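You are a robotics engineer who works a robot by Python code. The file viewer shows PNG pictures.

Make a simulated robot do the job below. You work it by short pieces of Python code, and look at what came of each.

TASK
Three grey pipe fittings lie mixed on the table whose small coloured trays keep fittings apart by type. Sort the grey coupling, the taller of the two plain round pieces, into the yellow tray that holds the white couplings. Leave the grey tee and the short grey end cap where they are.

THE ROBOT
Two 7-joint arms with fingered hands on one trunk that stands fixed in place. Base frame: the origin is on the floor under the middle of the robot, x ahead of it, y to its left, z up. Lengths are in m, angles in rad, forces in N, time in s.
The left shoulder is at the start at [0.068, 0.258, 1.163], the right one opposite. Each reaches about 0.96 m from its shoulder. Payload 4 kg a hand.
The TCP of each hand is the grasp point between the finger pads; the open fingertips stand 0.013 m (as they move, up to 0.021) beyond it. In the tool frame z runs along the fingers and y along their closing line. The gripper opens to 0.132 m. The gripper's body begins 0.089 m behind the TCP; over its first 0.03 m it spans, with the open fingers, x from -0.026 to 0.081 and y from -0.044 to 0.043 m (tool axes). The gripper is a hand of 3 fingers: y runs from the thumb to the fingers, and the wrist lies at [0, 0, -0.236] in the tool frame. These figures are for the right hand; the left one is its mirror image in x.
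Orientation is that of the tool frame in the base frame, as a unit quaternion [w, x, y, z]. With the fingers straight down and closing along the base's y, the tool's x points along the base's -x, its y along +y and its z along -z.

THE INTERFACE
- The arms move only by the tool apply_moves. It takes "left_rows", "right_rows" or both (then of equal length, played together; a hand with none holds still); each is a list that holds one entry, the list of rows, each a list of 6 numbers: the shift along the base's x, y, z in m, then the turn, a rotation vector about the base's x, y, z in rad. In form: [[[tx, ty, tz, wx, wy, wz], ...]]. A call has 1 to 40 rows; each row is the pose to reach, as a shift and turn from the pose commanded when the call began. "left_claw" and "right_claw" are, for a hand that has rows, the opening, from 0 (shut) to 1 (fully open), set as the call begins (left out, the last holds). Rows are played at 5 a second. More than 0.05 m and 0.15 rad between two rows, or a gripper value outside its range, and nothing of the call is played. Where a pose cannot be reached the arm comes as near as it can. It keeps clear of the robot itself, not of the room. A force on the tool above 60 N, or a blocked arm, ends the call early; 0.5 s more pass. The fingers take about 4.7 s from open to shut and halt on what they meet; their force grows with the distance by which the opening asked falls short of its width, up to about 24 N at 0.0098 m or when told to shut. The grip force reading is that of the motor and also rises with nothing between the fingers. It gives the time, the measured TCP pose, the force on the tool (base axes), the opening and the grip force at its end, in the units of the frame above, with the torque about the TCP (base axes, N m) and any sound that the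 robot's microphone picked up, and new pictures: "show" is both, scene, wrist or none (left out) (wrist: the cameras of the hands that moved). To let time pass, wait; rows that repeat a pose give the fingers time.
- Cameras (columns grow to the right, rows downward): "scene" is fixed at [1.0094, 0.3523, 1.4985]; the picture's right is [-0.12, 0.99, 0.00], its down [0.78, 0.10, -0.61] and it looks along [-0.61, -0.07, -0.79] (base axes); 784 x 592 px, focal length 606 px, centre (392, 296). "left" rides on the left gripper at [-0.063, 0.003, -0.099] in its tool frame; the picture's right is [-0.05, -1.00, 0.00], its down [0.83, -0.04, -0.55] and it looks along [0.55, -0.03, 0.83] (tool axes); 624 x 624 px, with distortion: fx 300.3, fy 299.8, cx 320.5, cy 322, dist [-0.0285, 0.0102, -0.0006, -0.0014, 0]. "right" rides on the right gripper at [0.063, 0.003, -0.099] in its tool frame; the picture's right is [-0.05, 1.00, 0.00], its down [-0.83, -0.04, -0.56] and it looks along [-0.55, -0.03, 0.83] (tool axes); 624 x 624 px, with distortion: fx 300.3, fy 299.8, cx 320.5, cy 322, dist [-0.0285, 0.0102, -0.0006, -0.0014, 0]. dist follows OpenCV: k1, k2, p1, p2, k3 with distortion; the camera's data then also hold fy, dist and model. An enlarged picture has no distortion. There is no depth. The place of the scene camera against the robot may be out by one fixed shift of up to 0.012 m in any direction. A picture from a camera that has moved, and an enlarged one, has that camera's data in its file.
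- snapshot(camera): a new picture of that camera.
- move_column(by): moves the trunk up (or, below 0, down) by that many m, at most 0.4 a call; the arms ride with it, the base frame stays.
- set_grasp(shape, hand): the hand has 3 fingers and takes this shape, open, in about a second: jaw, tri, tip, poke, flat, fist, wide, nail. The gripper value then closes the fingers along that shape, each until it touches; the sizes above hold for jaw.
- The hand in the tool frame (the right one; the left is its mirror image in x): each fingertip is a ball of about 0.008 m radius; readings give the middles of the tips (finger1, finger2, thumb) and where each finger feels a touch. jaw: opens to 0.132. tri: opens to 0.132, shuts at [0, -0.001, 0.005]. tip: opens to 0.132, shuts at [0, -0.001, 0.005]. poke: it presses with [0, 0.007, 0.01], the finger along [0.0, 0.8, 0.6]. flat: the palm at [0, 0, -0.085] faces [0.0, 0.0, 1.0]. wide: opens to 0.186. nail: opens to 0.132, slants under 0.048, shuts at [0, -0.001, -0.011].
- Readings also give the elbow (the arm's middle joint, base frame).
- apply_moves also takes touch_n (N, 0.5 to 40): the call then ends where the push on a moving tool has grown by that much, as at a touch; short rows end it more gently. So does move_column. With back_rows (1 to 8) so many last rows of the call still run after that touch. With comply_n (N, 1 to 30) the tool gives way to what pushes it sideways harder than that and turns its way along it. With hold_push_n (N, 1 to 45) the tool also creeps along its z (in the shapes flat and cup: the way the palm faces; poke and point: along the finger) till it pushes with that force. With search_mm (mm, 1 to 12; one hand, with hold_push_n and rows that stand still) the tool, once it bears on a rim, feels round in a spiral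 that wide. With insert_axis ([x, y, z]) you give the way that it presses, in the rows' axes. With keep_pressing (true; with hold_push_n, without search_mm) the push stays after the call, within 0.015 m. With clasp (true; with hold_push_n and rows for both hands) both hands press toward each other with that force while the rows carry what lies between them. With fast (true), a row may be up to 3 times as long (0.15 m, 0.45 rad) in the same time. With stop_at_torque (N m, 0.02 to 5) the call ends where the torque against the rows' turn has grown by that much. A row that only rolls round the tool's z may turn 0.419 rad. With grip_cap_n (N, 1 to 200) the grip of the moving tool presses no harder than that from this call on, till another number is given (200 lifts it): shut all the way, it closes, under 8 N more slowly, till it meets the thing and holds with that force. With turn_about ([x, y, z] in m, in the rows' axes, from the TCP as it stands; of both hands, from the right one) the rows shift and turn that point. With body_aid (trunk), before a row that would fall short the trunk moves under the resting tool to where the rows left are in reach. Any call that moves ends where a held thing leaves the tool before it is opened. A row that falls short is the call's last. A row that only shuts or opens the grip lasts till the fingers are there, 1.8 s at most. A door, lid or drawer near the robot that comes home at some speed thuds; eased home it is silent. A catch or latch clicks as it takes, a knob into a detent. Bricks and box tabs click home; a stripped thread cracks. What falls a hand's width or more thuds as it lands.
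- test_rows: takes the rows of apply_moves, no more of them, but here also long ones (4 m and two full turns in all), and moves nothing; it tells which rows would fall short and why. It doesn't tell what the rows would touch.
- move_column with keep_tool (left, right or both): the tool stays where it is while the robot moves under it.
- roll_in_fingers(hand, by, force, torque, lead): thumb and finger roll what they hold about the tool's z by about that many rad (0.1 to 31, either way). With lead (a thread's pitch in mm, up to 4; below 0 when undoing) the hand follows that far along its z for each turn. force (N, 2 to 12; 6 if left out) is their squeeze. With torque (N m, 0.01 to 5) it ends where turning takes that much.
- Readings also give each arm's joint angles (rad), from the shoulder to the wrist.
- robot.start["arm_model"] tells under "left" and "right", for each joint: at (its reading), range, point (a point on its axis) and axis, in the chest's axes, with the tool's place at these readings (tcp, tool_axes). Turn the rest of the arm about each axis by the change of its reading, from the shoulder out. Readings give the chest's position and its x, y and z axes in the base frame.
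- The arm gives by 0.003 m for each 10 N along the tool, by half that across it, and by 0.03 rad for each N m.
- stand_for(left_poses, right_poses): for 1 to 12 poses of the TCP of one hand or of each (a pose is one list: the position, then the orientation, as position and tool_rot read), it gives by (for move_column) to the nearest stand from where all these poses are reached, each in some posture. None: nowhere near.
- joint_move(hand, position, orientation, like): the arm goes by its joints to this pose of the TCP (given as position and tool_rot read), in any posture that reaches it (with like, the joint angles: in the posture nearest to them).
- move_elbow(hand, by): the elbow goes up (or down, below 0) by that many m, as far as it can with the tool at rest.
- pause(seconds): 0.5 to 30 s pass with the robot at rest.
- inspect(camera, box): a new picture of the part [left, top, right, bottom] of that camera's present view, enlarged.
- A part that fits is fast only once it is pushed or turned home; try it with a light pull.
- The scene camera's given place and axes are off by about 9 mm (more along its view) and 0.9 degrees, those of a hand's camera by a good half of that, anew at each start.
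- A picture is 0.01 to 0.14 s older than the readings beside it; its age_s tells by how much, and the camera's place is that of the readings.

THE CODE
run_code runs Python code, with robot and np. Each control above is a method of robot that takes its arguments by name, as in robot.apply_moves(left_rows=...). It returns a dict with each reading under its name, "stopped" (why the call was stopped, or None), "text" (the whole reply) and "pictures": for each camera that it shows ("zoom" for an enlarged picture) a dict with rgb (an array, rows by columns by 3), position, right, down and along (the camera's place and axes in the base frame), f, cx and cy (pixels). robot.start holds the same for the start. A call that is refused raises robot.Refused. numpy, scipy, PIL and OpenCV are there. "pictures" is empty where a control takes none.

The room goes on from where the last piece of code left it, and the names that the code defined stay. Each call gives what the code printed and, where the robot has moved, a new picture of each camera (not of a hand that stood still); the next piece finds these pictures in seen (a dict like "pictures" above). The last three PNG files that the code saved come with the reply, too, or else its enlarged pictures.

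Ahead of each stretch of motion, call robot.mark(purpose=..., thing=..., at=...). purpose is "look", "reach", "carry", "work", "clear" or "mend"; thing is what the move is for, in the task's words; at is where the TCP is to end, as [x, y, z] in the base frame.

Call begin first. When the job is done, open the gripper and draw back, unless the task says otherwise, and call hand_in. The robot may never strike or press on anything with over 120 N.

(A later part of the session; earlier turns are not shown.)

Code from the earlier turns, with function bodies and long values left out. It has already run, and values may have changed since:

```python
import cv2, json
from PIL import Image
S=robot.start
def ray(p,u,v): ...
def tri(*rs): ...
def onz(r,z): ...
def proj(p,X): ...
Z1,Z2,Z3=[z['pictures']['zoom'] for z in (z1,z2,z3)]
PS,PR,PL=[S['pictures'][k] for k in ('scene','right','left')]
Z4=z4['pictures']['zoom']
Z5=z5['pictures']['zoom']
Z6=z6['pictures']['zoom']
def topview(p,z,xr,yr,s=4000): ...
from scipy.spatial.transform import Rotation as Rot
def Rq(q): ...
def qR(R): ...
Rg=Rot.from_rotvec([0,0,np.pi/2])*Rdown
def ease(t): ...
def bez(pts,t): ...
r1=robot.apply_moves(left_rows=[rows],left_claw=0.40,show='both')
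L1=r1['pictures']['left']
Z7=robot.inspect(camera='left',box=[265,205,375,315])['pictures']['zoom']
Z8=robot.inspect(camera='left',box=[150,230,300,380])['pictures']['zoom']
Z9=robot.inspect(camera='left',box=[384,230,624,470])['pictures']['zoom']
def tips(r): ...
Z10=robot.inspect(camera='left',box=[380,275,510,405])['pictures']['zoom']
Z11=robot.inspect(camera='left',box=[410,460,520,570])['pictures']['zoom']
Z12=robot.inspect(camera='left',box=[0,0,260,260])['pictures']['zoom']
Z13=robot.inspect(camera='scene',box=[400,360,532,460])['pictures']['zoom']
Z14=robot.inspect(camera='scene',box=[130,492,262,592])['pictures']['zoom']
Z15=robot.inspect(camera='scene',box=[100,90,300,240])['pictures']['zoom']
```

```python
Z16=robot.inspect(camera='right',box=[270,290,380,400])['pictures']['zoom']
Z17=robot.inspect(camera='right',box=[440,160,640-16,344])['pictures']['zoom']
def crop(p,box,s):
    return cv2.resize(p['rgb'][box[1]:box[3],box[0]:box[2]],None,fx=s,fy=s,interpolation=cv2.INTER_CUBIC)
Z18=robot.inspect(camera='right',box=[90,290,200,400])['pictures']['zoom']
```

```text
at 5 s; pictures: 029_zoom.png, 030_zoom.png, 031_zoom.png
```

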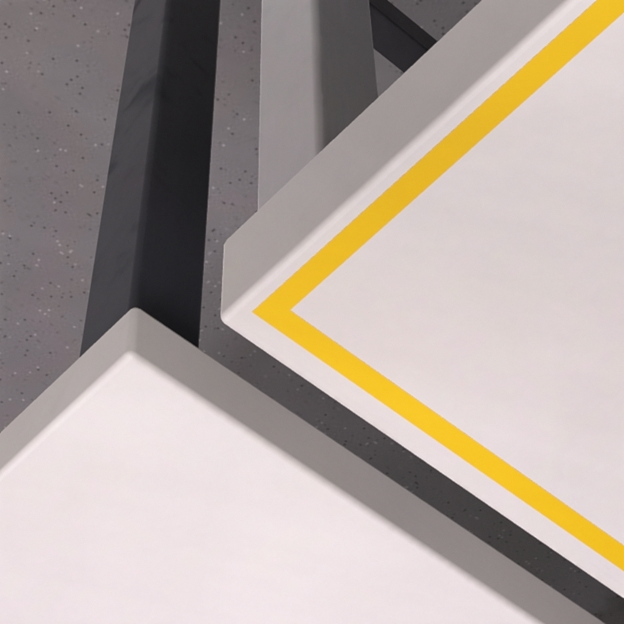

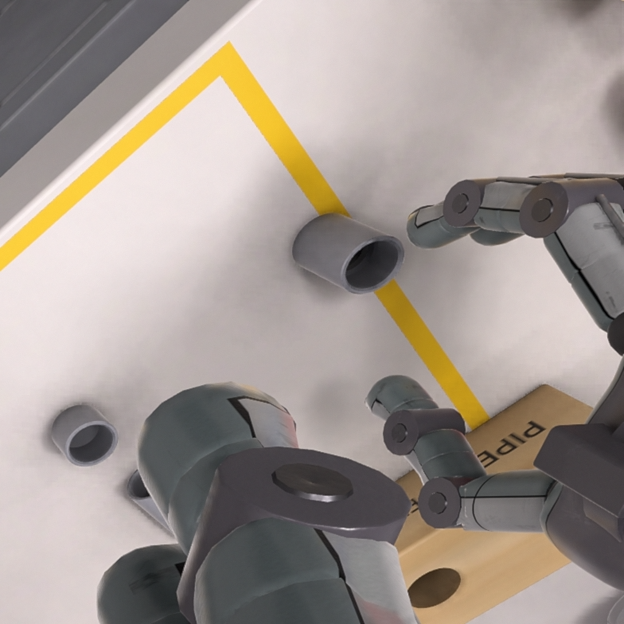

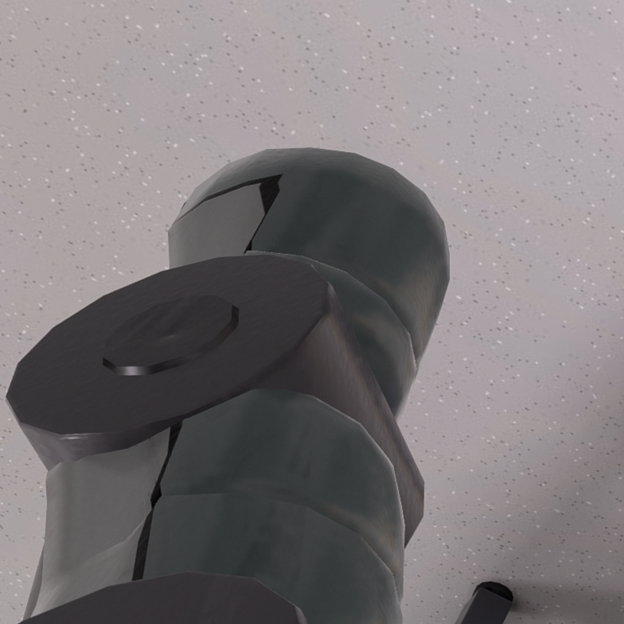

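```python
from scipy.optimize import least_squares
def corr(p,c):
    B=np.array([p['right'],p['down'],p['along']]).T
    U,_,Vt=np.linalg.svd(B);B=U@Vt
    B2=B@Rot.from_rotvec(c[3:]).as_matrix()
    q=dict(p);q['position']=np.array(p['position'])+B@c[:3];q['right'],q['down'],q['along']=B2.T
    return q
def rtips(r): return np.array(r['right_position'])+Rq(r['right_tool_rot']).apply(np.array(r['right_fingertips']))
T1=tips(r1);T0=tips(S);RT=rtips(r1)
CI={'s':0,'l':1,'r':2}
# (cam, pic, uv, X, sigma in m)
known=[('l',Z8,(413,180),T1[0],.0007),('l',Z8,(434,388),T1[1],.0007),('l',Z10,(203,162),T1[2],.0007),
('r',Z17,(430,227),T1[1],.001),('r',Z17,(392,401),T1[2],.001),
('r',Z18,(315,262),RT[2],.001),('r',Z17,(213,450),RT[0],.001),('r',Z17,(160,598),RT[1],.001),
('s',Z15,(113,345),RT[2],.001),('s',Z15,(657,424),RT[1],.001),('s',Z15,(680,365),RT[0],.001),
('s',PS,(441,135),T0[2],.002),('s',PS,(564,150),T0[0],.002),
('l',PL,(140,268),T0[0],.001),('l',PL,(155,318),T0[1],.001),('l',PL,(520,313),T0[2],.001)]
unk={'coup':[('s',Z5,(391,240)),('r',Z3,(487.5,213.5)),('l',Z7,(303,354))],
'cap':[('s',Z1,(249,309.5)),('r',Z3,(117.5,448.5)),('l',Z10,(247,517))],
't1o':[('s',Z13,(201,95)),('r',Z17,(229,41))],'t1i':[('s',Z13,(197,141)),('r',Z17,(221,75))],
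't2o':[('s',Z14,(289,376)),('r',Z16,(252,312)),('l',Z11,(278,320))],'t2i':[('s',Z14,(351,384)),('r',Z16,(292,309)),('l',Z11,(294,292))],
'rimB':[('s',Z2,(124,286)),('l',Z4,(558,255)),('r',Z6,(548,217))],
'rimC':[('s',Z2,(418,77)),('l',Z4,(283,566))],
'rimD':[('s',Z2,(653,263)),('l',Z4,(52,325))],
'rimA':[('s',Z2,(352,493)),('l',Z12,(180,170))],
}
def BA(known,unk,plane=('t1o','t1i','t2o','t2i'),rim=('rimA','rimB','rimC','rimD')):
    names=list(unk)
    X0=np.concatenate([np.zeros(18)]+[tri(*[ray(p,*uv) for c,p,uv in unk[k]])[0] for k in names]+[[0.727,0.768]])
    def res(x,v=False):
        C=x[:18].reshape(3,6);out=[]
        out+=list(C[0]/[.006,.006,.009,.01,.01,.01]);
        for i in (1,2): out+=list(C[i]/[.0035,.0035,.0035,.006,.006,.006])
        for c,p,uv,X,s in known:
            q=corr(p,C[CI[c]]);dep=(X-q['position'])@q['along'];e=(proj(q,X)-uv)*dep/p['f'];out+=list(e/s)
            if v: print(c,uv,(e*1000).round(1))
        for i,k in enumerate(names):
            X=x[18+3*i:21+3*i]
            for c,p,uv in unk[k]:
                q=corr(p,C[CI[c]]);dep=(X-q['position'])@q['along'];e=(proj(q,X)-uv)*dep/p['f'];out+=list(e/(.0012 if k.startswith('rim') else .0006))
                if v: print(k,c,(e*1000).round(1))
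            if k in plane: out.append((X[2]-x[-2])/.0003)
            if k in rim: out.append((X[2]-x[-1])/.0003)
        return np.array(out)
    o=least_squares(res,X0,loss='soft_l1');res(o.x,True)
    return o.x[:18].reshape(3,6),{k:o.x[18+3*i:21+3*i].round(4) for i,k in enumerate(names)},o.x[-2:]
C,Pts,zz=BA(known,unk);print(C.round(4),Pts,zz)
```

```text
l (413, 180) [ 0.5 -0.1]
l (434, 388) [0. 0.]
l (203, 162) [0.4 0.8]
r (430, 227) [0.2 0.3]
r (392, 401) [-0.3 -1.2]
r (315, 262) [-0.2 -0. ]
r (213, 450) [ 0.4 -0.7]
r (160, 598) [-0.   0.5]
s (113, 345) [-0.2  0. ]
s (657, 424) [0.3 1.1]
s (680, 365) [ 0.7 -0.3]
s (441, 135) [-1.2 -0.6]
s (564, 150) [-0.3  0.2]
l (140, 268) [-0.4 -0.8]
l (155, 318) [0.2 1.2]
l (520, 313) [-1.3  0. ]
coup s [ 0.1 -0.1]
coup r [-0.2  0.3]
coup l [-0.2 -0.1]
cap s [-0.3  0.2]
cap r [0.3 0.3]
cap l [-0.5 -0.1]
t1o s [-0. -0.]
t1o r [0. 0.]
t1i s [ 0.1 -0.2]
t1i r [-0.1  0.1]
t2o s [-0.2  0.1]
t2o r [ 0.1 -0.2]
t2o l [ 0.  -0.1]
t2i s [ 0.1 -0.1]
t2i r [-0.1 -0.1]
t2i l [0.2 0.1]
rimB s [-0.7  0.1]
rimB l [-0.4 -1.4]
rimB r [ 0.1 -1.5]
rimC s [ 1.3 -0. ]
rimC l [ 1.3 -0.1]
rimD s [-0.6  0.3]
rimD l [-0.6  0.3]
rimA s [-0.  -0.5]
rimA l [ 0.4 -0.2]
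[[ 0.0008  0.0007  0.011   0.0095 -0.0072  0.0023]
 [-0.0062  0.0022  0.0005  0.0046  0.     -0.0045]
 [ 0.0013 -0.0061 -0.0075  0.0051 -0.0001  0.007 ]] {'coup': array([0.6344, 0.4159, 0.7701]), 'cap': array([0.7216, 0.3233, 0.7555]), 't1o': array([0.5498, 0.3504, 0.7349]), 't1i': array([0.5625, 0.3507, 0.7349]), 't2o': array([0.8323, 0.0695, 0.735 ]), 't2i': array([0.8321, 0.0826, 0.7349]), 'rimB': array([0.4766, 0.4179, 0.7759]), 'rimC': array([0.3771, 0.5157, 0.7759]), 'rimD': array([0.4476, 0.5855, 0.7759]), 'rimA': array([0.5447, 0.4888, 0.7759])} [0.73490894 0.77587902]
at 5 s; pictures: none, as the robot has not moved
```

```python
def cl(p): return corr(p,C[1])
def cs(p): return corr(p,C[0])
def cr(p): return corr(p,C[2])
def ony(r,y):
    o,d=r;return (o+d*(y-o[1])/d[1])
Pn=np.array(r1['left_position']);Rn=Rq(r1['left_tool_rot'])
def tool(X): return Rn.inv().apply(X-Pn).round(4)
print('thumb DIP',tool(ony(ray(cr(Z17),401,434),.4154-.009)),tool(ony(ray(cl(Z10),412,205),.4154+.009)))
print('thumb PIP',tool(ony(ray(cr(Z17),438,503),.4154-.0105)),tool(ony(ray(cl(Z9),490,402),.4154+.0105)))
print('f DIP',tool(ony(ray(cr(Z17),460,203),.4043-.009)),tool(ony(ray(cl(Z8),179,166),.428+.009)))
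print('f PIP',tool(ony(ray(cr(Z17),541,209),.4043-.0105)),tool(ony(ray(cl(L1),109,327),.428+.0105)))
# open pose
Pn0=np.array(S['left_position']);Rn0=Rq(S['left_tool_rot'])
def onx_tool(p,uv,x):
    o,d=ray(p,*uv);o=Rn0.inv().apply(o-Pn0);d=Rn0.inv().apply(d);return (o+d*(x-o[0])/d[0]).round(4)
print('open thumb',onx_tool(cl(PL),(553,324),-.009),onx_tool(cl(PL),(582,388),-.0105))
print('open f',onx_tool(cl(PL),(109,272),-.021),onx_tool(cl(PL),(77,335),-.0225))
Image.fromarray(topview(cl(Z4),0.7505,(0.40,0.58),(0.39,0.57),5000)).save('tv1.png')
Image.fromarray(topview(cs(Z2),0.776,(0.40,0.58),(0.39,0.57),5000)).save('tv2.png')
Image.fromarray(topview(cl(Z12),0.776,(0.40,0.58),(0.39,0.57),5000)).save('tv3.png')
print('floor',[onz(ray(cl(Z4),*q),0.738) for q in [(348,5),(537,268),(308,530),(123,332)]])
print('diam',np.linalg.norm(onz(ray(cl(Z7),163,356),.770)-onz(ray(cl(Z7),443,356),.770)), onz(ray(cl(Z7),305,107),.735))
```

```text
thumb DIP [ 0.0092 -0.0409 -0.0178] [-0.0088 -0.0434 -0.0142]
thumb PIP [ 0.0107 -0.0544 -0.0487] [-0.0103 -0.0573 -0.0469]
f DIP [ 0.0207  0.0486 -0.0139] [-0.021   0.0473 -0.0141]
f PIP [ 0.0222  0.0553 -0.0478] [-0.0225  0.0527 -0.0481]
open thumb [-0.009  -0.0715 -0.0174] [-0.0105 -0.0572 -0.0486]
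open f [-0.021   0.0678 -0.0195] [-0.0225  0.0549 -0.0517]
floor [array([0.5371, 0.4874, 0.738 ]), array([0.4748, 0.425 , 0.738 ]), array([0.3843, 0.5159, 0.738 ]), array([0.4476, 0.5773, 0.738 ])]
diam 0.025338705570727156 [0.6339 0.4281 0.735 ]
at 5 s; pictures: tv1.png, tv2.png, tv3.png
```

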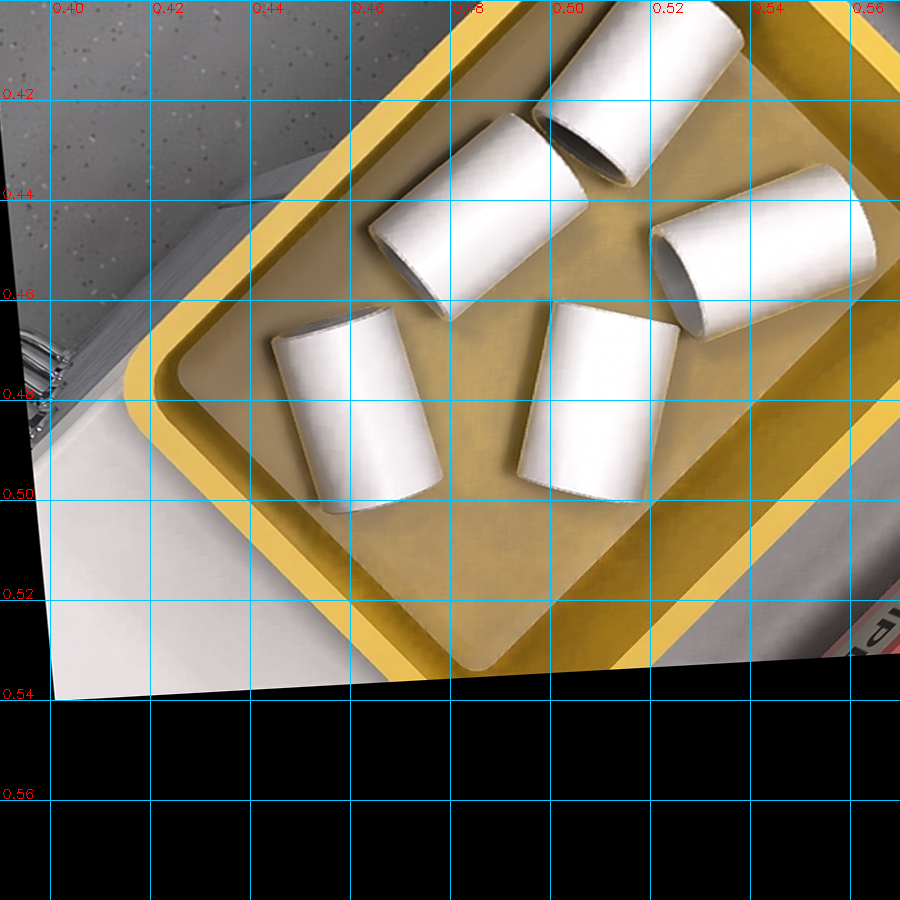

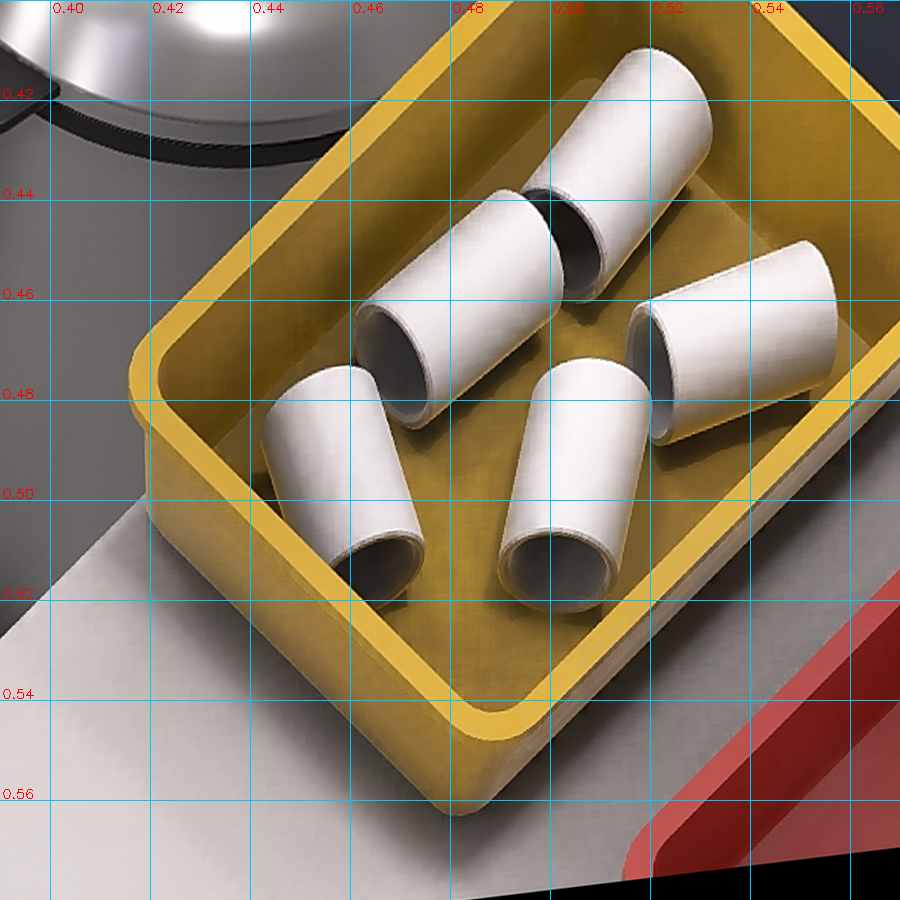

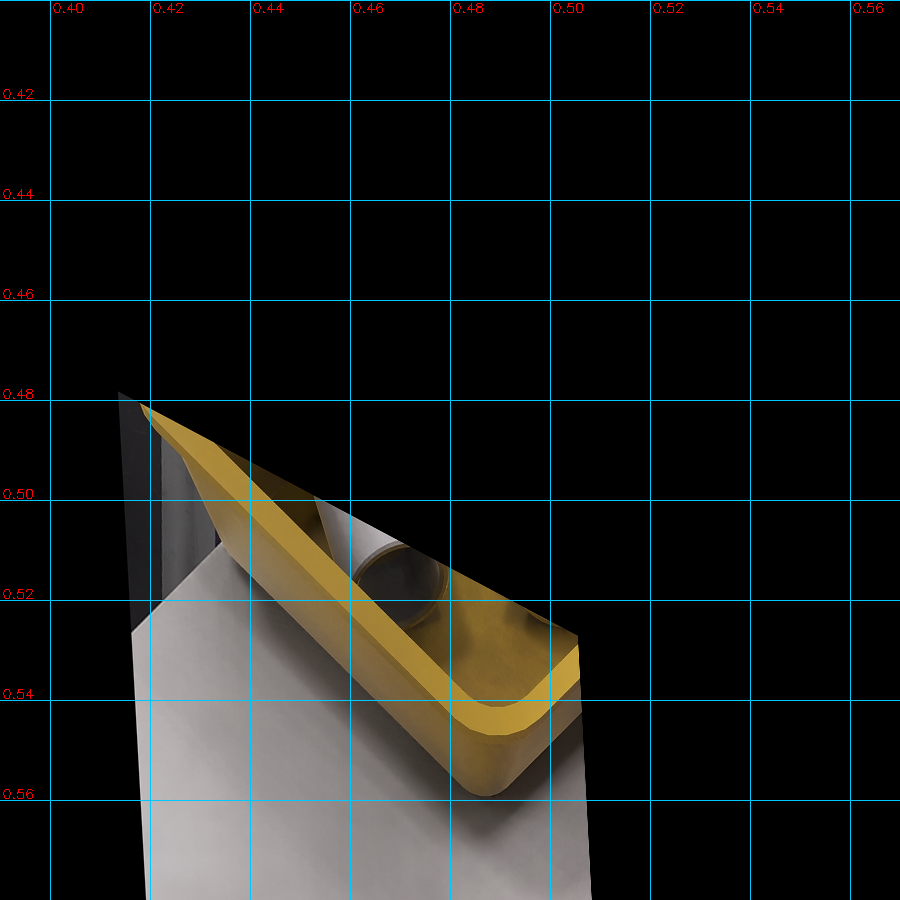

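```python
G=np.array([0.6353,0.4159,0.7685])
P=np.array(r1['left_position'])
n=7
rows=[list(bez([P,[G[0],G[1],0.80],G],ease((i+1)/n))-P)+[0,0,0] for i in range(n)]
robot.mark(purpose='reach',thing='grey coupling',at=list(G))
r2=robot.apply_moves(left_rows=[rows],left_claw=0.30,show='wrist')
def brief(r):
    print('\n'.join(l for l in r['text'].split('\n') if not l.startswith(('right_','chest','trunk'))))
brief(r2)
Z19=robot.inspect(camera='left',box=[220,200,440,420])['pictures']['zoom']
Z20=robot.inspect(camera='right',box=[500,180,610,290])['pictures']['zoom']
print(proj(cl(Z19),Pts['coup']),proj(cr(Z20),Pts['coup']))
for t in tips(r2): print(t,proj(cl(Z19),t),proj(cr(Z20),t))
```

```text
t: 6.5
left_position: [0.6329, 0.4165, 0.7696]
left_tool_rot: [0.0, -0.705, 0.709, 0.0]
left_force: [-0.4, 1.0, -0.3]
left_ft_torque: [-0.03, 0.01, 0.01]
left_width: 0.0392
left_grip_force: 0.0
left_shape: jaw
left_fingertips: [[-0.0127, 0.0284, 0.0047], [0.0123, 0.0282, 0.0045], [0.0, -0.0288, 0.0044]]
left_joint angles: [-1.009, 2.471, 0.307, 1.213, -0.731, 0.846, 0.002]
left_elbow: [0.3325, 0.4623, 1.2385]
left joints allow a turn about the tool's z of: [2.967, -2.967]
[346.95675425 330.00381835] [284.15673991 328.28802003]
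[0.60457231 0.42936047 0.7649    ] [131.82046045 214.06329909] [371.24519697 198.94424897]
[0.60463086 0.40435974 0.7651    ] [139.82936627 367.90242716] [268.16625571 205.24599055]
[0.66169954 0.41633706 0.7652    ] [534.44077255 317.89078861] [235.60028529 424.06335445]
at 6 s; pictures: scene, left, 033_zoom.png, 034_zoom.png
```

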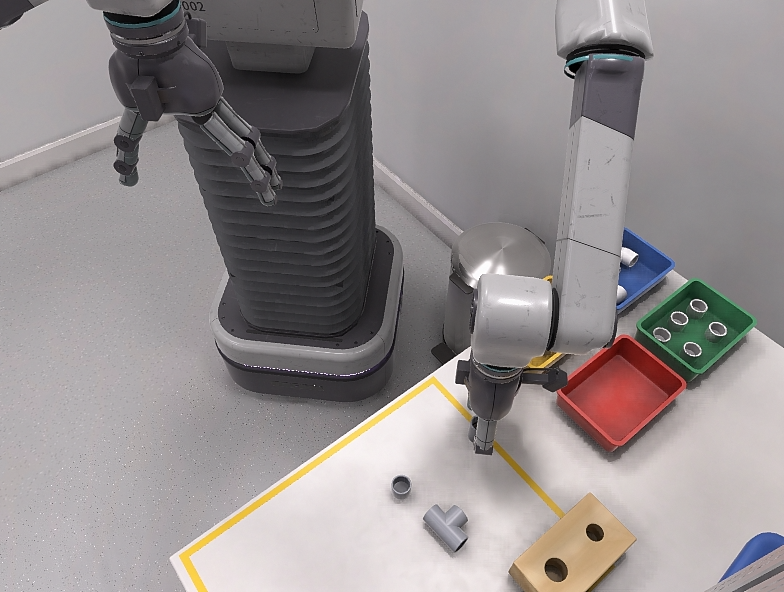

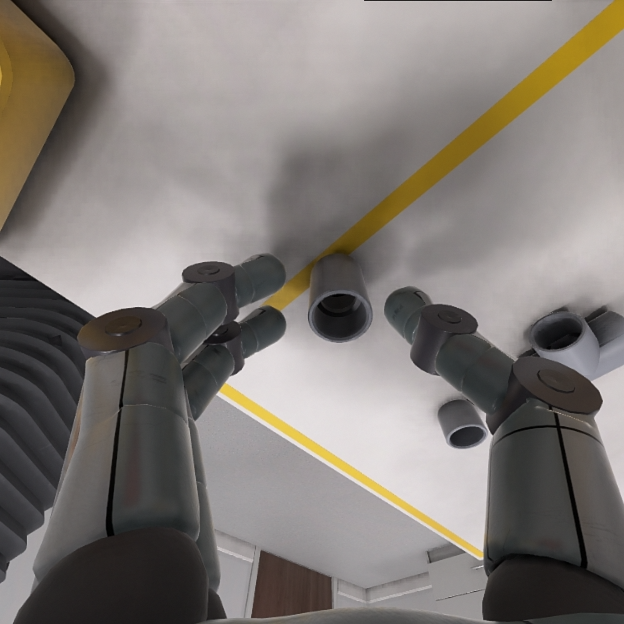

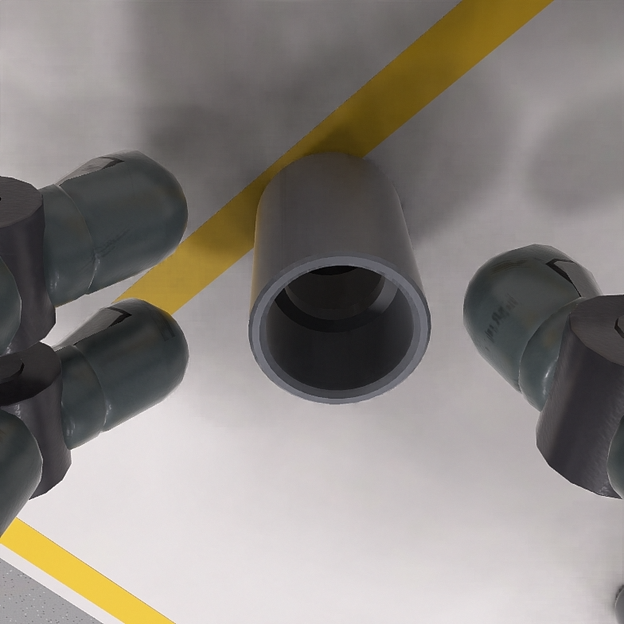

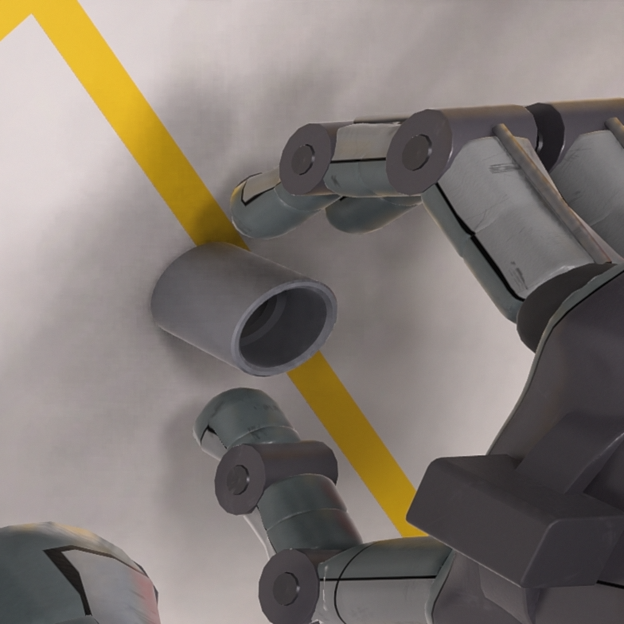

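```python
robot.mark(purpose='reach',thing='grey coupling',at=[0.6345,0.416,0.768])
r3=robot.apply_moves(left_rows=[[[0.0015,-0.0004,-0.0015,0,0,0]]*5],left_claw=0.0,grip_cap_n=7,show='wrist')
brief(r3)
Z21=robot.inspect(camera='left',box=[220,200,440,420])['pictures']['zoom']
Z22=robot.inspect(camera='right',box=[500,180,610,290])['pictures']['zoom']
```

```text
t: 8.0
left_position: [0.6344, 0.4154, 0.7679]
left_tool_rot: [0.0, -0.706, 0.709, 0.0]
left_force: [-0.8, 0.0, 0.0]
left_mean force: [0.2, 0.05, 0.1]
left_ft_torque: [0.0, 0.01, 0.0]
left_width: 0.0185
left_grip_force: 7.2
left_shape: jaw
left_fingertips: [[-0.0113, 0.0176, 0.0051], [0.0122, 0.0183, 0.0046], [0.0004, -0.0159, 0.0037]]
left_touch: [[-0.0081, 0.0126, 0.0048], [0.0081, 0.0131, 0.0054], [-0.001, -0.0094, 0.0039]]
left_joint angles: [-1.016, 2.478, 0.311, 1.204, -0.726, 0.848, 0.0]
left_elbow: [0.3331, 0.4618, 1.2367]
left joints allow a turn about the tool's z of: [2.967, -2.967]
at 8 s; pictures: scene, left, 037_zoom.png, 038_zoom.png
```

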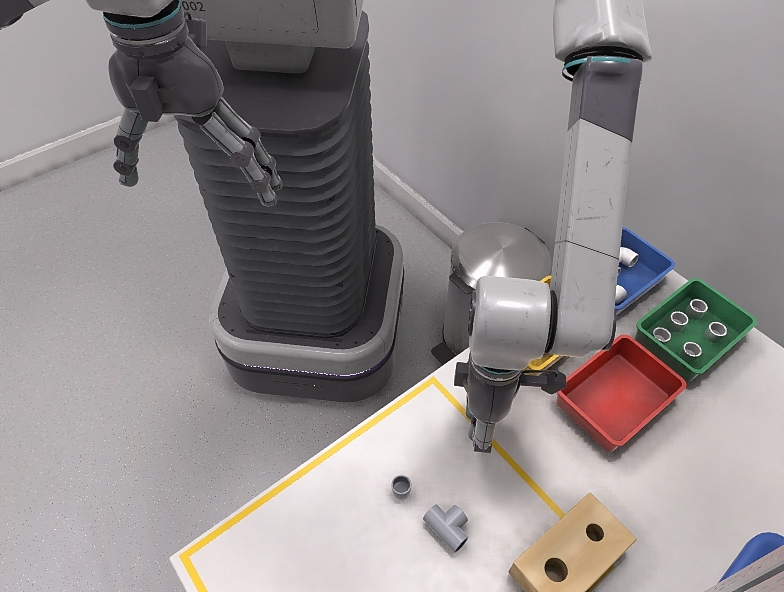

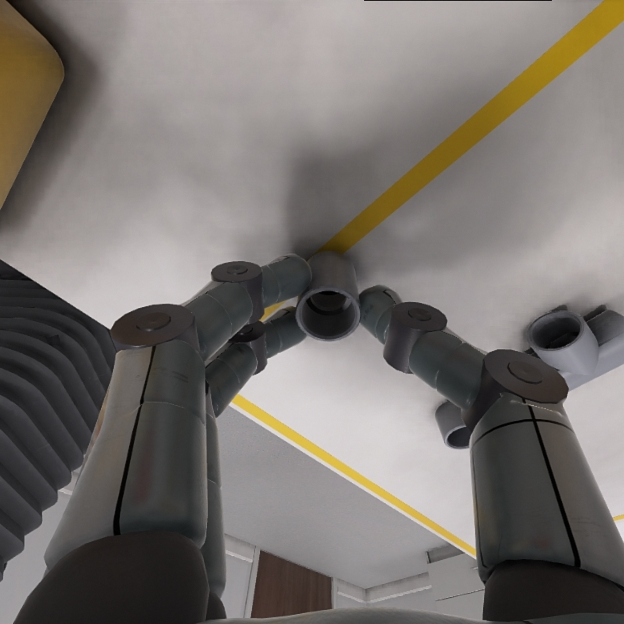

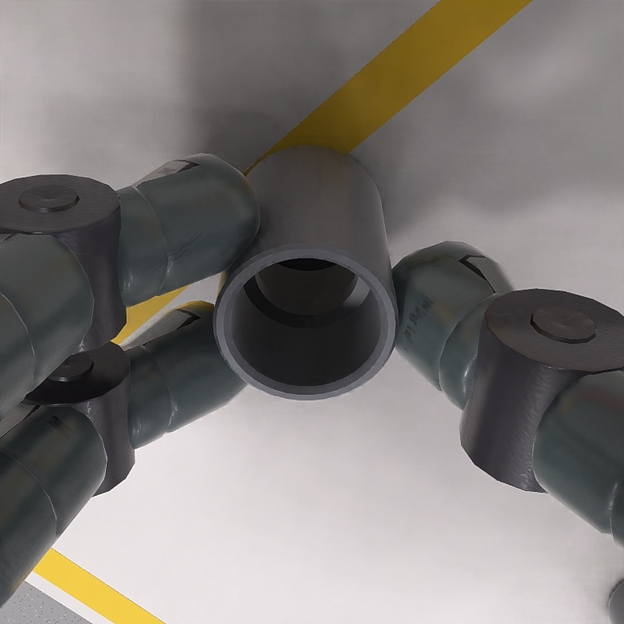

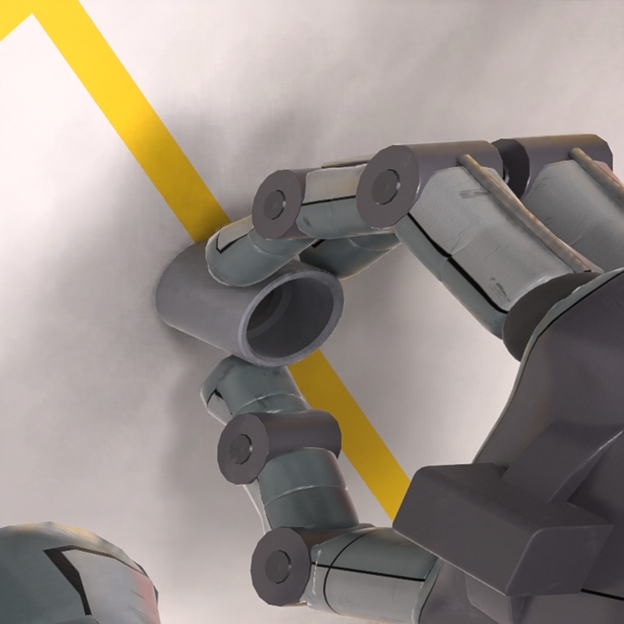

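```python
Pn=np.array(r3['left_position']);Rn=Rq(r3['left_tool_rot'])
top=tri(ray(cl(Z21),305.5,322),ray(cr(Z22),291,315));print(top,tool(top[0]))
y0=Pn[1]
print('thumb DIP',tool(ony(ray(cr(Z22),241,449),y0-.009)),tool(ony(ray(cl(Z21),562,322),y0+.009)))
print('thumb PIP',tool(ony(ray(cr(Z22),278,566),y0-.0105)))
print('f DIP',tool(ony(ray(cr(Z22),276,202),y0-.021)),tool(ony(ray(cl(Z21),49,197),y0+.021)))
print('f PIP',tool(ony(ray(cr(Z22),385,186),y0-.0225)))
print('bottom edge',tool(onz(ray(cl(Z21),310,146),.735)))
def hand_pts(op):
    pts=[];rad=[]
    def seg(a,b,r0,r1,n=6):
        for t in np.linspace(0,1,n): pts.append(np.array(a)*(1-t)+np.array(b)*t);rad.append(r0*(1-t)+r1*t)
    seg([0,-.0165-op,.004],[0,-.0295-op*.8,-.0135],.0083,.0083)
    seg([-.003,-.0295-op*.8,-.0135],[.003,-.0295-op*.8,-.0135],.0095,.0095,2)
    for x in (-.012,.012):
        seg([x,.018+op,.005],[x,.036+op*.8,-.011],.0083,.009)
    return np.array(pts),np.array(rad)
ang=np.linspace(0,2*np.pi,24,endpoint=False)
def coup_pts(ct,cb):
    return np.array([np.array(ct)*(1-t)+np.array(cb)*t+[.0127*np.cos(a),.0127*np.sin(a),0] for t in np.linspace(0,1,6) for a in ang])
Wh=[((.4645,.456),(.499,.4662)),((.4628,.5128),(.498,.5055)),((.455,.472),(.4315,.500)),((.4565,.5255),(.4435,.560))]
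def d_white(X):
    ds=[]
    for a,b in Wh:
        a=np.array([*a,.7507]);b=np.array([*b,.7507]);u=(b-a);Lh=np.linalg.norm(u)/2;u/=2*Lh
        d=X-(a+b)/2;s=d@u;r=np.linalg.norm(d-np.outer(s,u),axis=1)
        q=np.stack([np.abs(s)-Lh,r-.0127],1);ds.append(np.linalg.norm(np.maximum(q,0),axis=1)+np.minimum(q.max(1),0))
    return np.min(ds,0)
def d_wall(X):
    t=np.clip((X[:,2]-.738)/.038,0,1);cx=.5395+.006*t;cy=.4875+.001*t
    dl=np.minimum((cx-X[:,0])-(X[:,1]-cy),(cx-X[:,0])+(X[:,1]-cy))/np.sqrt(2)
    dl=np.minimum(dl,cx-.0035-X[:,0])
    up=np.maximum(X[:,2]-.776,0)
    return np.where(up>0,np.hypot(np.maximum(dl,0),up),dl)
def clear(P,R,ct=(0,.003,-.002),cb=(0,.0015,.033),v=False,op=.004):
    out={}
    for o in (0,op):
        hp,hr=hand_pts(o);X=P+R.apply(hp)
        out['hw%g'%o]=(d_wall(X)-hr).min();out['hwh%g'%o]=(d_white(X)-hr).min()
    X=P+R.apply(coup_pts(ct,cb));out['cw']=d_wall(X).min();out['cwh']=d_white(X).min()
    if v: print({k:round(x*1000,1) for k,x in out.items()},'drop',round((X[:,2].min()-.738)*1000,1))
    return min(out.values())
from scipy.optimize import minimize
for tilt in (0,-.05,-.1,-.2):
  for z in (.771,.773,.775,.777):
    f=lambda x:-clear(np.array([x[0],x[1],z]),Rot.from_rotvec([0,0,x[2]*10])*Rot.from_rotvec([0,tilt,0])*Rg)
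    o=minimize(f,[.512,.487,0],method='Nelder-Mead',options=dict(xatol=1e-4,fatol=1e-5,initial_simplex=np.array([.512,.487,0])+np.vstack([np.zeros(3),np.eye(3)*.003])))
    print(tilt,z,o.x.round(4),end=' ');clear(np.array([o.x[0],o.x[1],z]),Rot.from_rotvec([0,0,o.x[2]*10])*Rot.from_rotvec([0,tilt,0])*Rg,v=True)
```

```text
(array([0.6311, 0.416 , 0.7703]), [0.0001, 0.0001]) [-0.0006  0.0033 -0.0024]
thumb DIP [ 0.0089 -0.0268 -0.015 ] [-0.0091 -0.0268 -0.0134]
thumb PIP [ 0.0103 -0.0463 -0.0432]
f DIP [ 0.0211  0.0347 -0.0127] [-0.0209  0.0336 -0.0113]
f PIP [ 0.0227  0.0459 -0.0452]
bottom edge [-0.0122  0.0027  0.0329]
0 0.771 [0.5025 0.4856 0.0018] {'hw0': np.float64(0.7), 'hwh0': np.float64(-2.2), 'hw0.004': np.float64(-0.3), 'hwh0.004': np.float64(-1.7), 'cw': np.float64(13.2), 'cwh': np.float64(-2.2)} drop 0.0
0 0.773 [0.504  0.4857 0.0018] {'hw0': np.float64(2.0), 'hwh0': np.float64(-0.8), 'hw0.004': np.float64(0.5), 'hwh0.004': np.float64(-0.3), 'cw': np.float64(12.3), 'cwh': np.float64(-0.8)} drop 2.0
0 0.775 [0.5076 0.4862 0.0062] {'hw0': np.float64(2.3), 'hwh0': np.float64(0.3), 'hw0.004': np.float64(0.3), 'hwh0.004': np.float64(0.7), 'cw': np.float64(10.3), 'cwh': np.float64(0.3)} drop 4.0
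0 0.777 [0.5083 0.4864 0.0081] {'hw0': np.float64(3.2), 'hwh0': np.float64(2.0), 'hw0.004': np.float64(1.0), 'hwh0.004': np.float64(2.3), 'cw': np.float64(10.2), 'cwh': np.float64(1.0)} drop 6.0
-0.05 0.771 [0.5022 0.4878 0.0126] {'hw0': np.float64(2.4), 'hwh0': np.float64(-3.0), 'hw0.004': np.float64(1.4), 'hwh0.004': np.float64(-2.7), 'cw': np.float64(13.5), 'cwh': np.float64(-2.9)} drop -0.7
-0.05 0.773 [0.5024 0.4856 0.0018] {'hw0': np.float64(4.0), 'hwh0': np.float64(-1.4), 'hw0.004': np.float64(2.2), 'hwh0.004': np.float64(-1.0), 'cw': np.float64(12.3), 'cwh': np.float64(-1.3)} drop 1.3
-0.05 0.775 [0.5059 0.4856 0.0009] {'hw0': np.float64(3.0), 'hwh0': np.float64(-0.1), 'hw0.004': np.float64(0.6), 'hwh0.004': np.float64(0.1), 'cw': np.float64(10.0), 'cwh': np.float64(-0.1)} drop 3.3
-0.05 0.777 [0.5085 0.4867 0.006 ] {'hw0': np.float64(3.5), 'hwh0': np.float64(1.4), 'hw0.004': np.float64(1.4), 'hwh0.004': np.float64(1.6), 'cw': np.float64(9.2), 'cwh': np.float64(1.4)} drop 5.3
-0.1 0.771 [0.4978 0.4868 0.0077] {'hw0': np.float64(6.8), 'hwh0': np.float64(-3.1), 'hw0.004': np.float64(5.4), 'hwh0.004': np.float64(-2.7), 'cw': np.float64(15.3), 'cwh': np.float64(-3.1)} drop -1.3
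-0.1 0.773 [0.5012 0.4862 0.0047] {'hw0': np.float64(6.4), 'hwh0': np.float64(-2.0), 'hw0.004': np.float64(4.7), 'hwh0.004': np.float64(-1.7), 'cw': np.float64(12.5), 'cwh': np.float64(-1.9)} drop 0.7
-0.1 0.775 [0.5043 0.4855 0.001 ] {'hw0': np.float64(4.5), 'hwh0': np.float64(-0.7), 'hw0.004': np.float64(2.3), 'hwh0.004': np.float64(-0.6), 'cw': np.float64(10.0), 'cwh': np.float64(-0.7)} drop 2.7
-0.1 0.777 [0.5059 0.4856 0.0012] {'hw0': np.float64(4.4), 'hwh0': np.float64(0.9), 'hw0.004': np.float64(2.1), 'hwh0.004': np.float64(0.9), 'cw': np.float64(9.2), 'cwh': np.float64(0.9)} drop 4.7
-0.2 0.771 [0.4921 0.486  0.0082] {'hw0': np.float64(12.4), 'hwh0': np.float64(-3.7), 'hw0.004': np.float64(11.3), 'hwh0.004': np.float64(-3.7), 'cw': np.float64(16.8), 'cwh': np.float64(-3.7)} drop -2.2
-0.2 0.773 [0.496  0.4862 0.006 ] {'hw0': np.float64(11.6), 'hwh0': np.float64(-2.7), 'hw0.004': np.float64(9.6), 'hwh0.004': np.float64(-2.6), 'cw': np.float64(14.3), 'cwh': np.float64(-2.6)} drop -0.2
-0.2 0.775 [0.4996 0.4863 0.0056] {'hw0': np.float64(9.9), 'hwh0': np.float64(-1.6), 'hw0.004': np.float64(7.8), 'hwh0.004': np.float64(-1.7), 'cw': np.float64(12.0), 'cwh': np.float64(-1.7)} drop 1.8
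-0.2 0.777 [0.5033 0.4875 0.01  ] {'hw0': np.float64(8.2), 'hwh0': np.float64(-0.5), 'hw0.004': np.float64(5.7), 'hwh0.004': np.float64(-0.6), 'cw': np.float64(10.2), 'cwh': np.float64(-0.6)} drop 3.8
at 8 s; pictures: none, as the robot has not moved
```

```python
P=np.array(r3['left_position']);E=np.array([0.510,0.4865,0.810])
n=17
pts=[P,P+[0,0,0.10],E+[0,0,0.075],E]
rows=[list(bez(pts,ease((i+1)/n))-P)+[0,0,0.05*ease((i+1)/n)] for i in range(n)]
print((np.array(rows)[:,:3]+P).round(3))
t=robot.test_rows(left_rows=[rows])['text'];print(t)
assert 'every row is in reach' in t
robot.mark(purpose='carry',thing='grey coupling',at=[0.509,0.4865,0.777])
r4=robot.apply_moves(left_rows=[rows],show='wrist')
brief(r4)
Z23=robot.inspect(camera='left',box=[180,140,460,420])['pictures']['zoom']
Z24=robot.inspect(camera='scene',box=[470,300,602,400])['pictures']['zoom']
```

```text
[[0.634 0.415 0.771]
 [0.634 0.416 0.779]
 [0.632 0.417 0.791]
 [0.628 0.419 0.805]
 [0.62  0.423 0.82 ]
 [0.61  0.43  0.833]
 [0.596 0.437 0.844]
 [0.58  0.446 0.852]
 [0.564 0.456 0.856]
 [0.548 0.465 0.856]
 [0.535 0.472 0.852]
 [0.524 0.479 0.845]
 [0.517 0.483 0.836]
 [0.512 0.485 0.827]
 [0.511 0.486 0.818]
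 [0.51  0.486 0.812]
 [0.51  0.486 0.81 ]]
every row is in reach
left fingertips at the last pose, as now bent (base frame): [[0.493, 0.498, 0.804], [0.494, 0.474, 0.804], [0.527, 0.488, 0.805]]
t: 11.7
left_position: [0.5116, 0.4861, 0.8097]
left_tool_rot: [0.001, 0.724, -0.69, 0.0]
left_force: [0.4, 0.4, 0.9]
left_ft_torque: [0.0, -0.01, 0.01]
left_width: 0.0177
left_grip_force: 7.0
left_shape: jaw
left_fingertips: [[-0.0113, 0.0176, 0.0051], [0.0122, 0.0183, 0.0046], [0.0004, -0.0159, 0.0037]]
left_touch: [[-0.0079, 0.0131, 0.0048], [0.008, 0.0135, 0.0046], [-0.0007, -0.0102, 0.0034]]
left_joint angles: [-0.56, 2.169, 0.03, 1.599, -1.007, 0.841, 0.099]
left_elbow: [0.2194, 0.5374, 1.2839]
left joints allow a turn about the tool's z of: [3.142, -3.316]
at 12 s; pictures: scene, left, 042_zoom.png, 043_zoom.png
```

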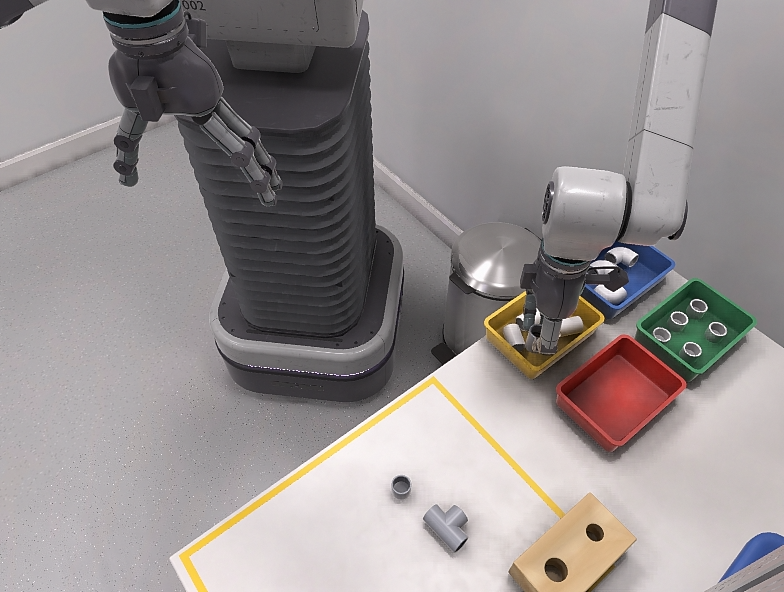

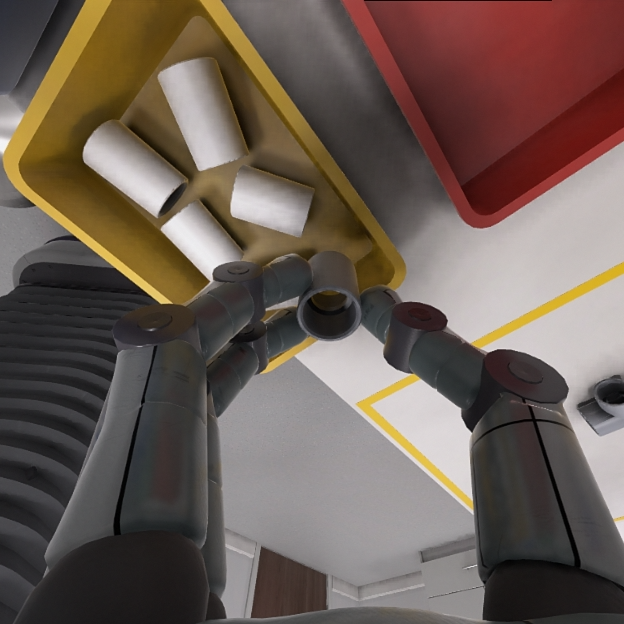

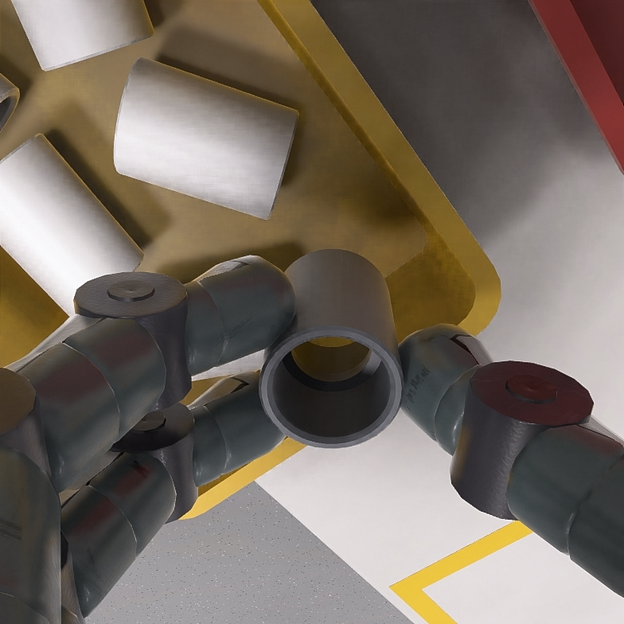

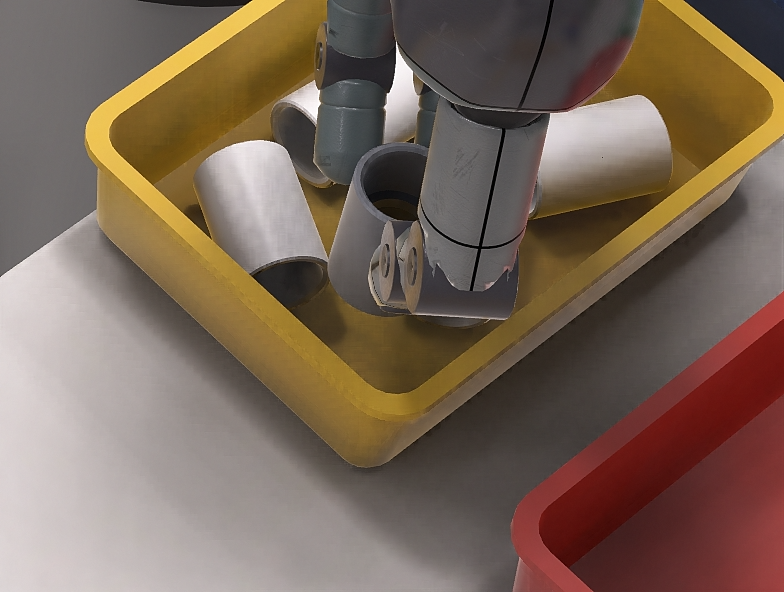

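```python
print('rim inner',onz(ray(cl(Z23),475,296),.776),'outer',onz(ray(cl(Z23),501,298),.776))
print('floor corner',onz(ray(cl(Z23),427,240),.738),tri(ray(cl(Z23),427,240),ray(cl(Z4),348,5)))
print('white corners',[onz(ray(cl(Z23),*q),.7507) for q in [(298,112),(270,219),(138,59),(117,171)]])
print('tape',onz(ray(cl(Z23),389,586),.735),Pts['t1o'])
Pn=np.array(r4['left_position']);Rn=Rq(r4['left_tool_rot'])
print('top',tool(onz(ray(cl(Z23),331,388),Pn[2]+.0024)),'bottom',tool(onz(ray(cl(Z23),334,249),Pn[2]-.033)))
for z in (.776,.777,.778):
  for x in (.508,.509,.510,.511):
    print(z,x,end=' ');clear(np.array([x,.4865,z]),Rn,cb=(0,.002,.033),v=True,op=.003)
```

```text
rim inner [0.5399 0.4904 0.776 ] outer [0.5457 0.4905 0.776 ]
floor corner [0.535  0.4891 0.738 ] (array([0.5367, 0.4879, 0.7351]), [0.0011, 0.0011])
white corners [array([0.4978, 0.5192, 0.7507]), array([0.4932, 0.4945, 0.7507]), array([0.4627, 0.5262, 0.7507]), array([0.4568, 0.5021, 0.7507])]
tape [0.5484 0.3505 0.735 ] [0.5498 0.3504 0.7349]
top [ 0.0001  0.0036 -0.0024] bottom [-0.0121  0.0031  0.033 ]
0.776 0.508 {'hw0': np.float64(2.6), 'hwh0': np.float64(1.4), 'hw0.003': np.float64(0.9), 'hwh0.003': np.float64(1.7), 'cw': np.float64(10.7), 'cwh': np.float64(0.4)} drop 5.0
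0.776 0.509 {'hw0': np.float64(1.9), 'hwh0': np.float64(1.3), 'hw0.003': np.float64(0.2), 'hwh0.003': np.float64(1.6), 'cw': np.float64(10.0), 'cwh': np.float64(0.9)} drop 5.0
0.776 0.51 {'hw0': np.float64(1.3), 'hwh0': np.float64(1.2), 'hw0.003': np.float64(-0.5), 'hwh0.003': np.float64(1.5), 'cw': np.float64(9.3), 'cwh': np.float64(1.4)} drop 5.0
0.776 0.511 {'hw0': np.float64(0.6), 'hwh0': np.float64(1.1), 'hw0.003': np.float64(-1.1), 'hwh0.003': np.float64(1.4), 'cw': np.float64(8.6), 'cwh': np.float64(2.2)} drop 5.0
0.777 0.508 {'hw0': np.float64(2.9), 'hwh0': np.float64(2.3), 'hw0.003': np.float64(1.2), 'hwh0.003': np.float64(2.6), 'cw': np.float64(10.8), 'cwh': np.float64(0.5)} drop 6.0
0.777 0.509 {'hw0': np.float64(2.3), 'hwh0': np.float64(2.2), 'hw0.003': np.float64(0.6), 'hwh0.003': np.float64(2.5), 'cw': np.float64(10.1), 'cwh': np.float64(0.9)} drop 6.0
0.777 0.51 {'hw0': np.float64(1.6), 'hwh0': np.float64(2.1), 'hw0.003': np.float64(-0.0), 'hwh0.003': np.float64(2.4), 'cw': np.float64(9.4), 'cwh': np.float64(1.4)} drop 6.0
0.777 0.511 {'hw0': np.float64(1.0), 'hwh0': np.float64(2.0), 'hw0.003': np.float64(-0.7), 'hwh0.003': np.float64(2.3), 'cw': np.float64(8.7), 'cwh': np.float64(2.2)} drop 6.0
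0.778 0.508 {'hw0': np.float64(3.3), 'hwh0': np.float64(3.2), 'hw0.003': np.float64(1.7), 'hwh0.003': np.float64(3.5), 'cw': np.float64(10.9), 'cwh': np.float64(0.6)} drop 7.0
0.778 0.509 {'hw0': np.float64(2.7), 'hwh0': np.float64(3.2), 'hw0.003': np.float64(1.1), 'hwh0.003': np.float64(3.5), 'cw': np.float64(10.2), 'cwh': np.float64(1.0)} drop 7.0
0.778 0.51 {'hw0': np.float64(2.1), 'hwh0': np.float64(3.1), 'hw0.003': np.float64(0.5), 'hwh0.003': np.float64(3.3), 'cw': np.float64(9.5), 'cwh': np.float64(1.4)} drop 7.0
0.778 0.511 {'hw0': np.float64(1.5), 'hwh0': np.float64(3.0), 'hw0.003': np.float64(-0.1), 'hwh0.003': np.float64(3.2), 'cw': np.float64(8.8), 'cwh': np.float64(2.3)} drop 7.0
at 12 s; pictures: none, as the robot has not moved
```

```python
P=np.array(r4['left_position']);D=np.array([0.5086,0.4875,0.778])
n=7
rows=[list(bez([P,[D[0],D[1],0.805],D],(i+1)/n)-P)+[0,0,0] for i in range(n)]
robot.mark(purpose='carry',thing='grey coupling',at=list(D))
r5=robot.apply_moves(left_rows=[rows],touch_n=2.5,show='wrist')
brief(r5)
Z25=robot.inspect(camera='left',box=[180,140,460,420])['pictures']['zoom']
Z26=robot.inspect(camera='scene',box=[470,300,602,400])['pictures']['zoom']
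```

```text
t: 13.8
left_position: [0.5076, 0.4887, 0.7782]
left_tool_rot: [0.001, 0.723, -0.691, -0.001]
left_force: [-0.6, 0.2, -0.2]
left_ft_torque: [-0.03, -0.03, 0.01]
left_width: 0.0177
left_grip_force: 6.8
left_shape: jaw
left_fingertips: [[-0.0113, 0.0176, 0.0051], [0.0123, 0.0163, 0.0049], [0.0004, -0.0159, 0.0037]]
left_touch: [[-0.0079, 0.0133, 0.0046], [0.0078, 0.013, 0.0054], [-0.0014, -0.0107, 0.004]]
left_joint angles: [-0.654, 2.168, 0.052, 1.574, -1.007, 0.778, 0.093]
left_elbow: [0.2309, 0.5412, 1.2685]
left joints allow a turn about the tool's z of: [3.142, -3.316]
at 14 s; pictures: scene, left, 046_zoom.png, 047_zoom.png
```

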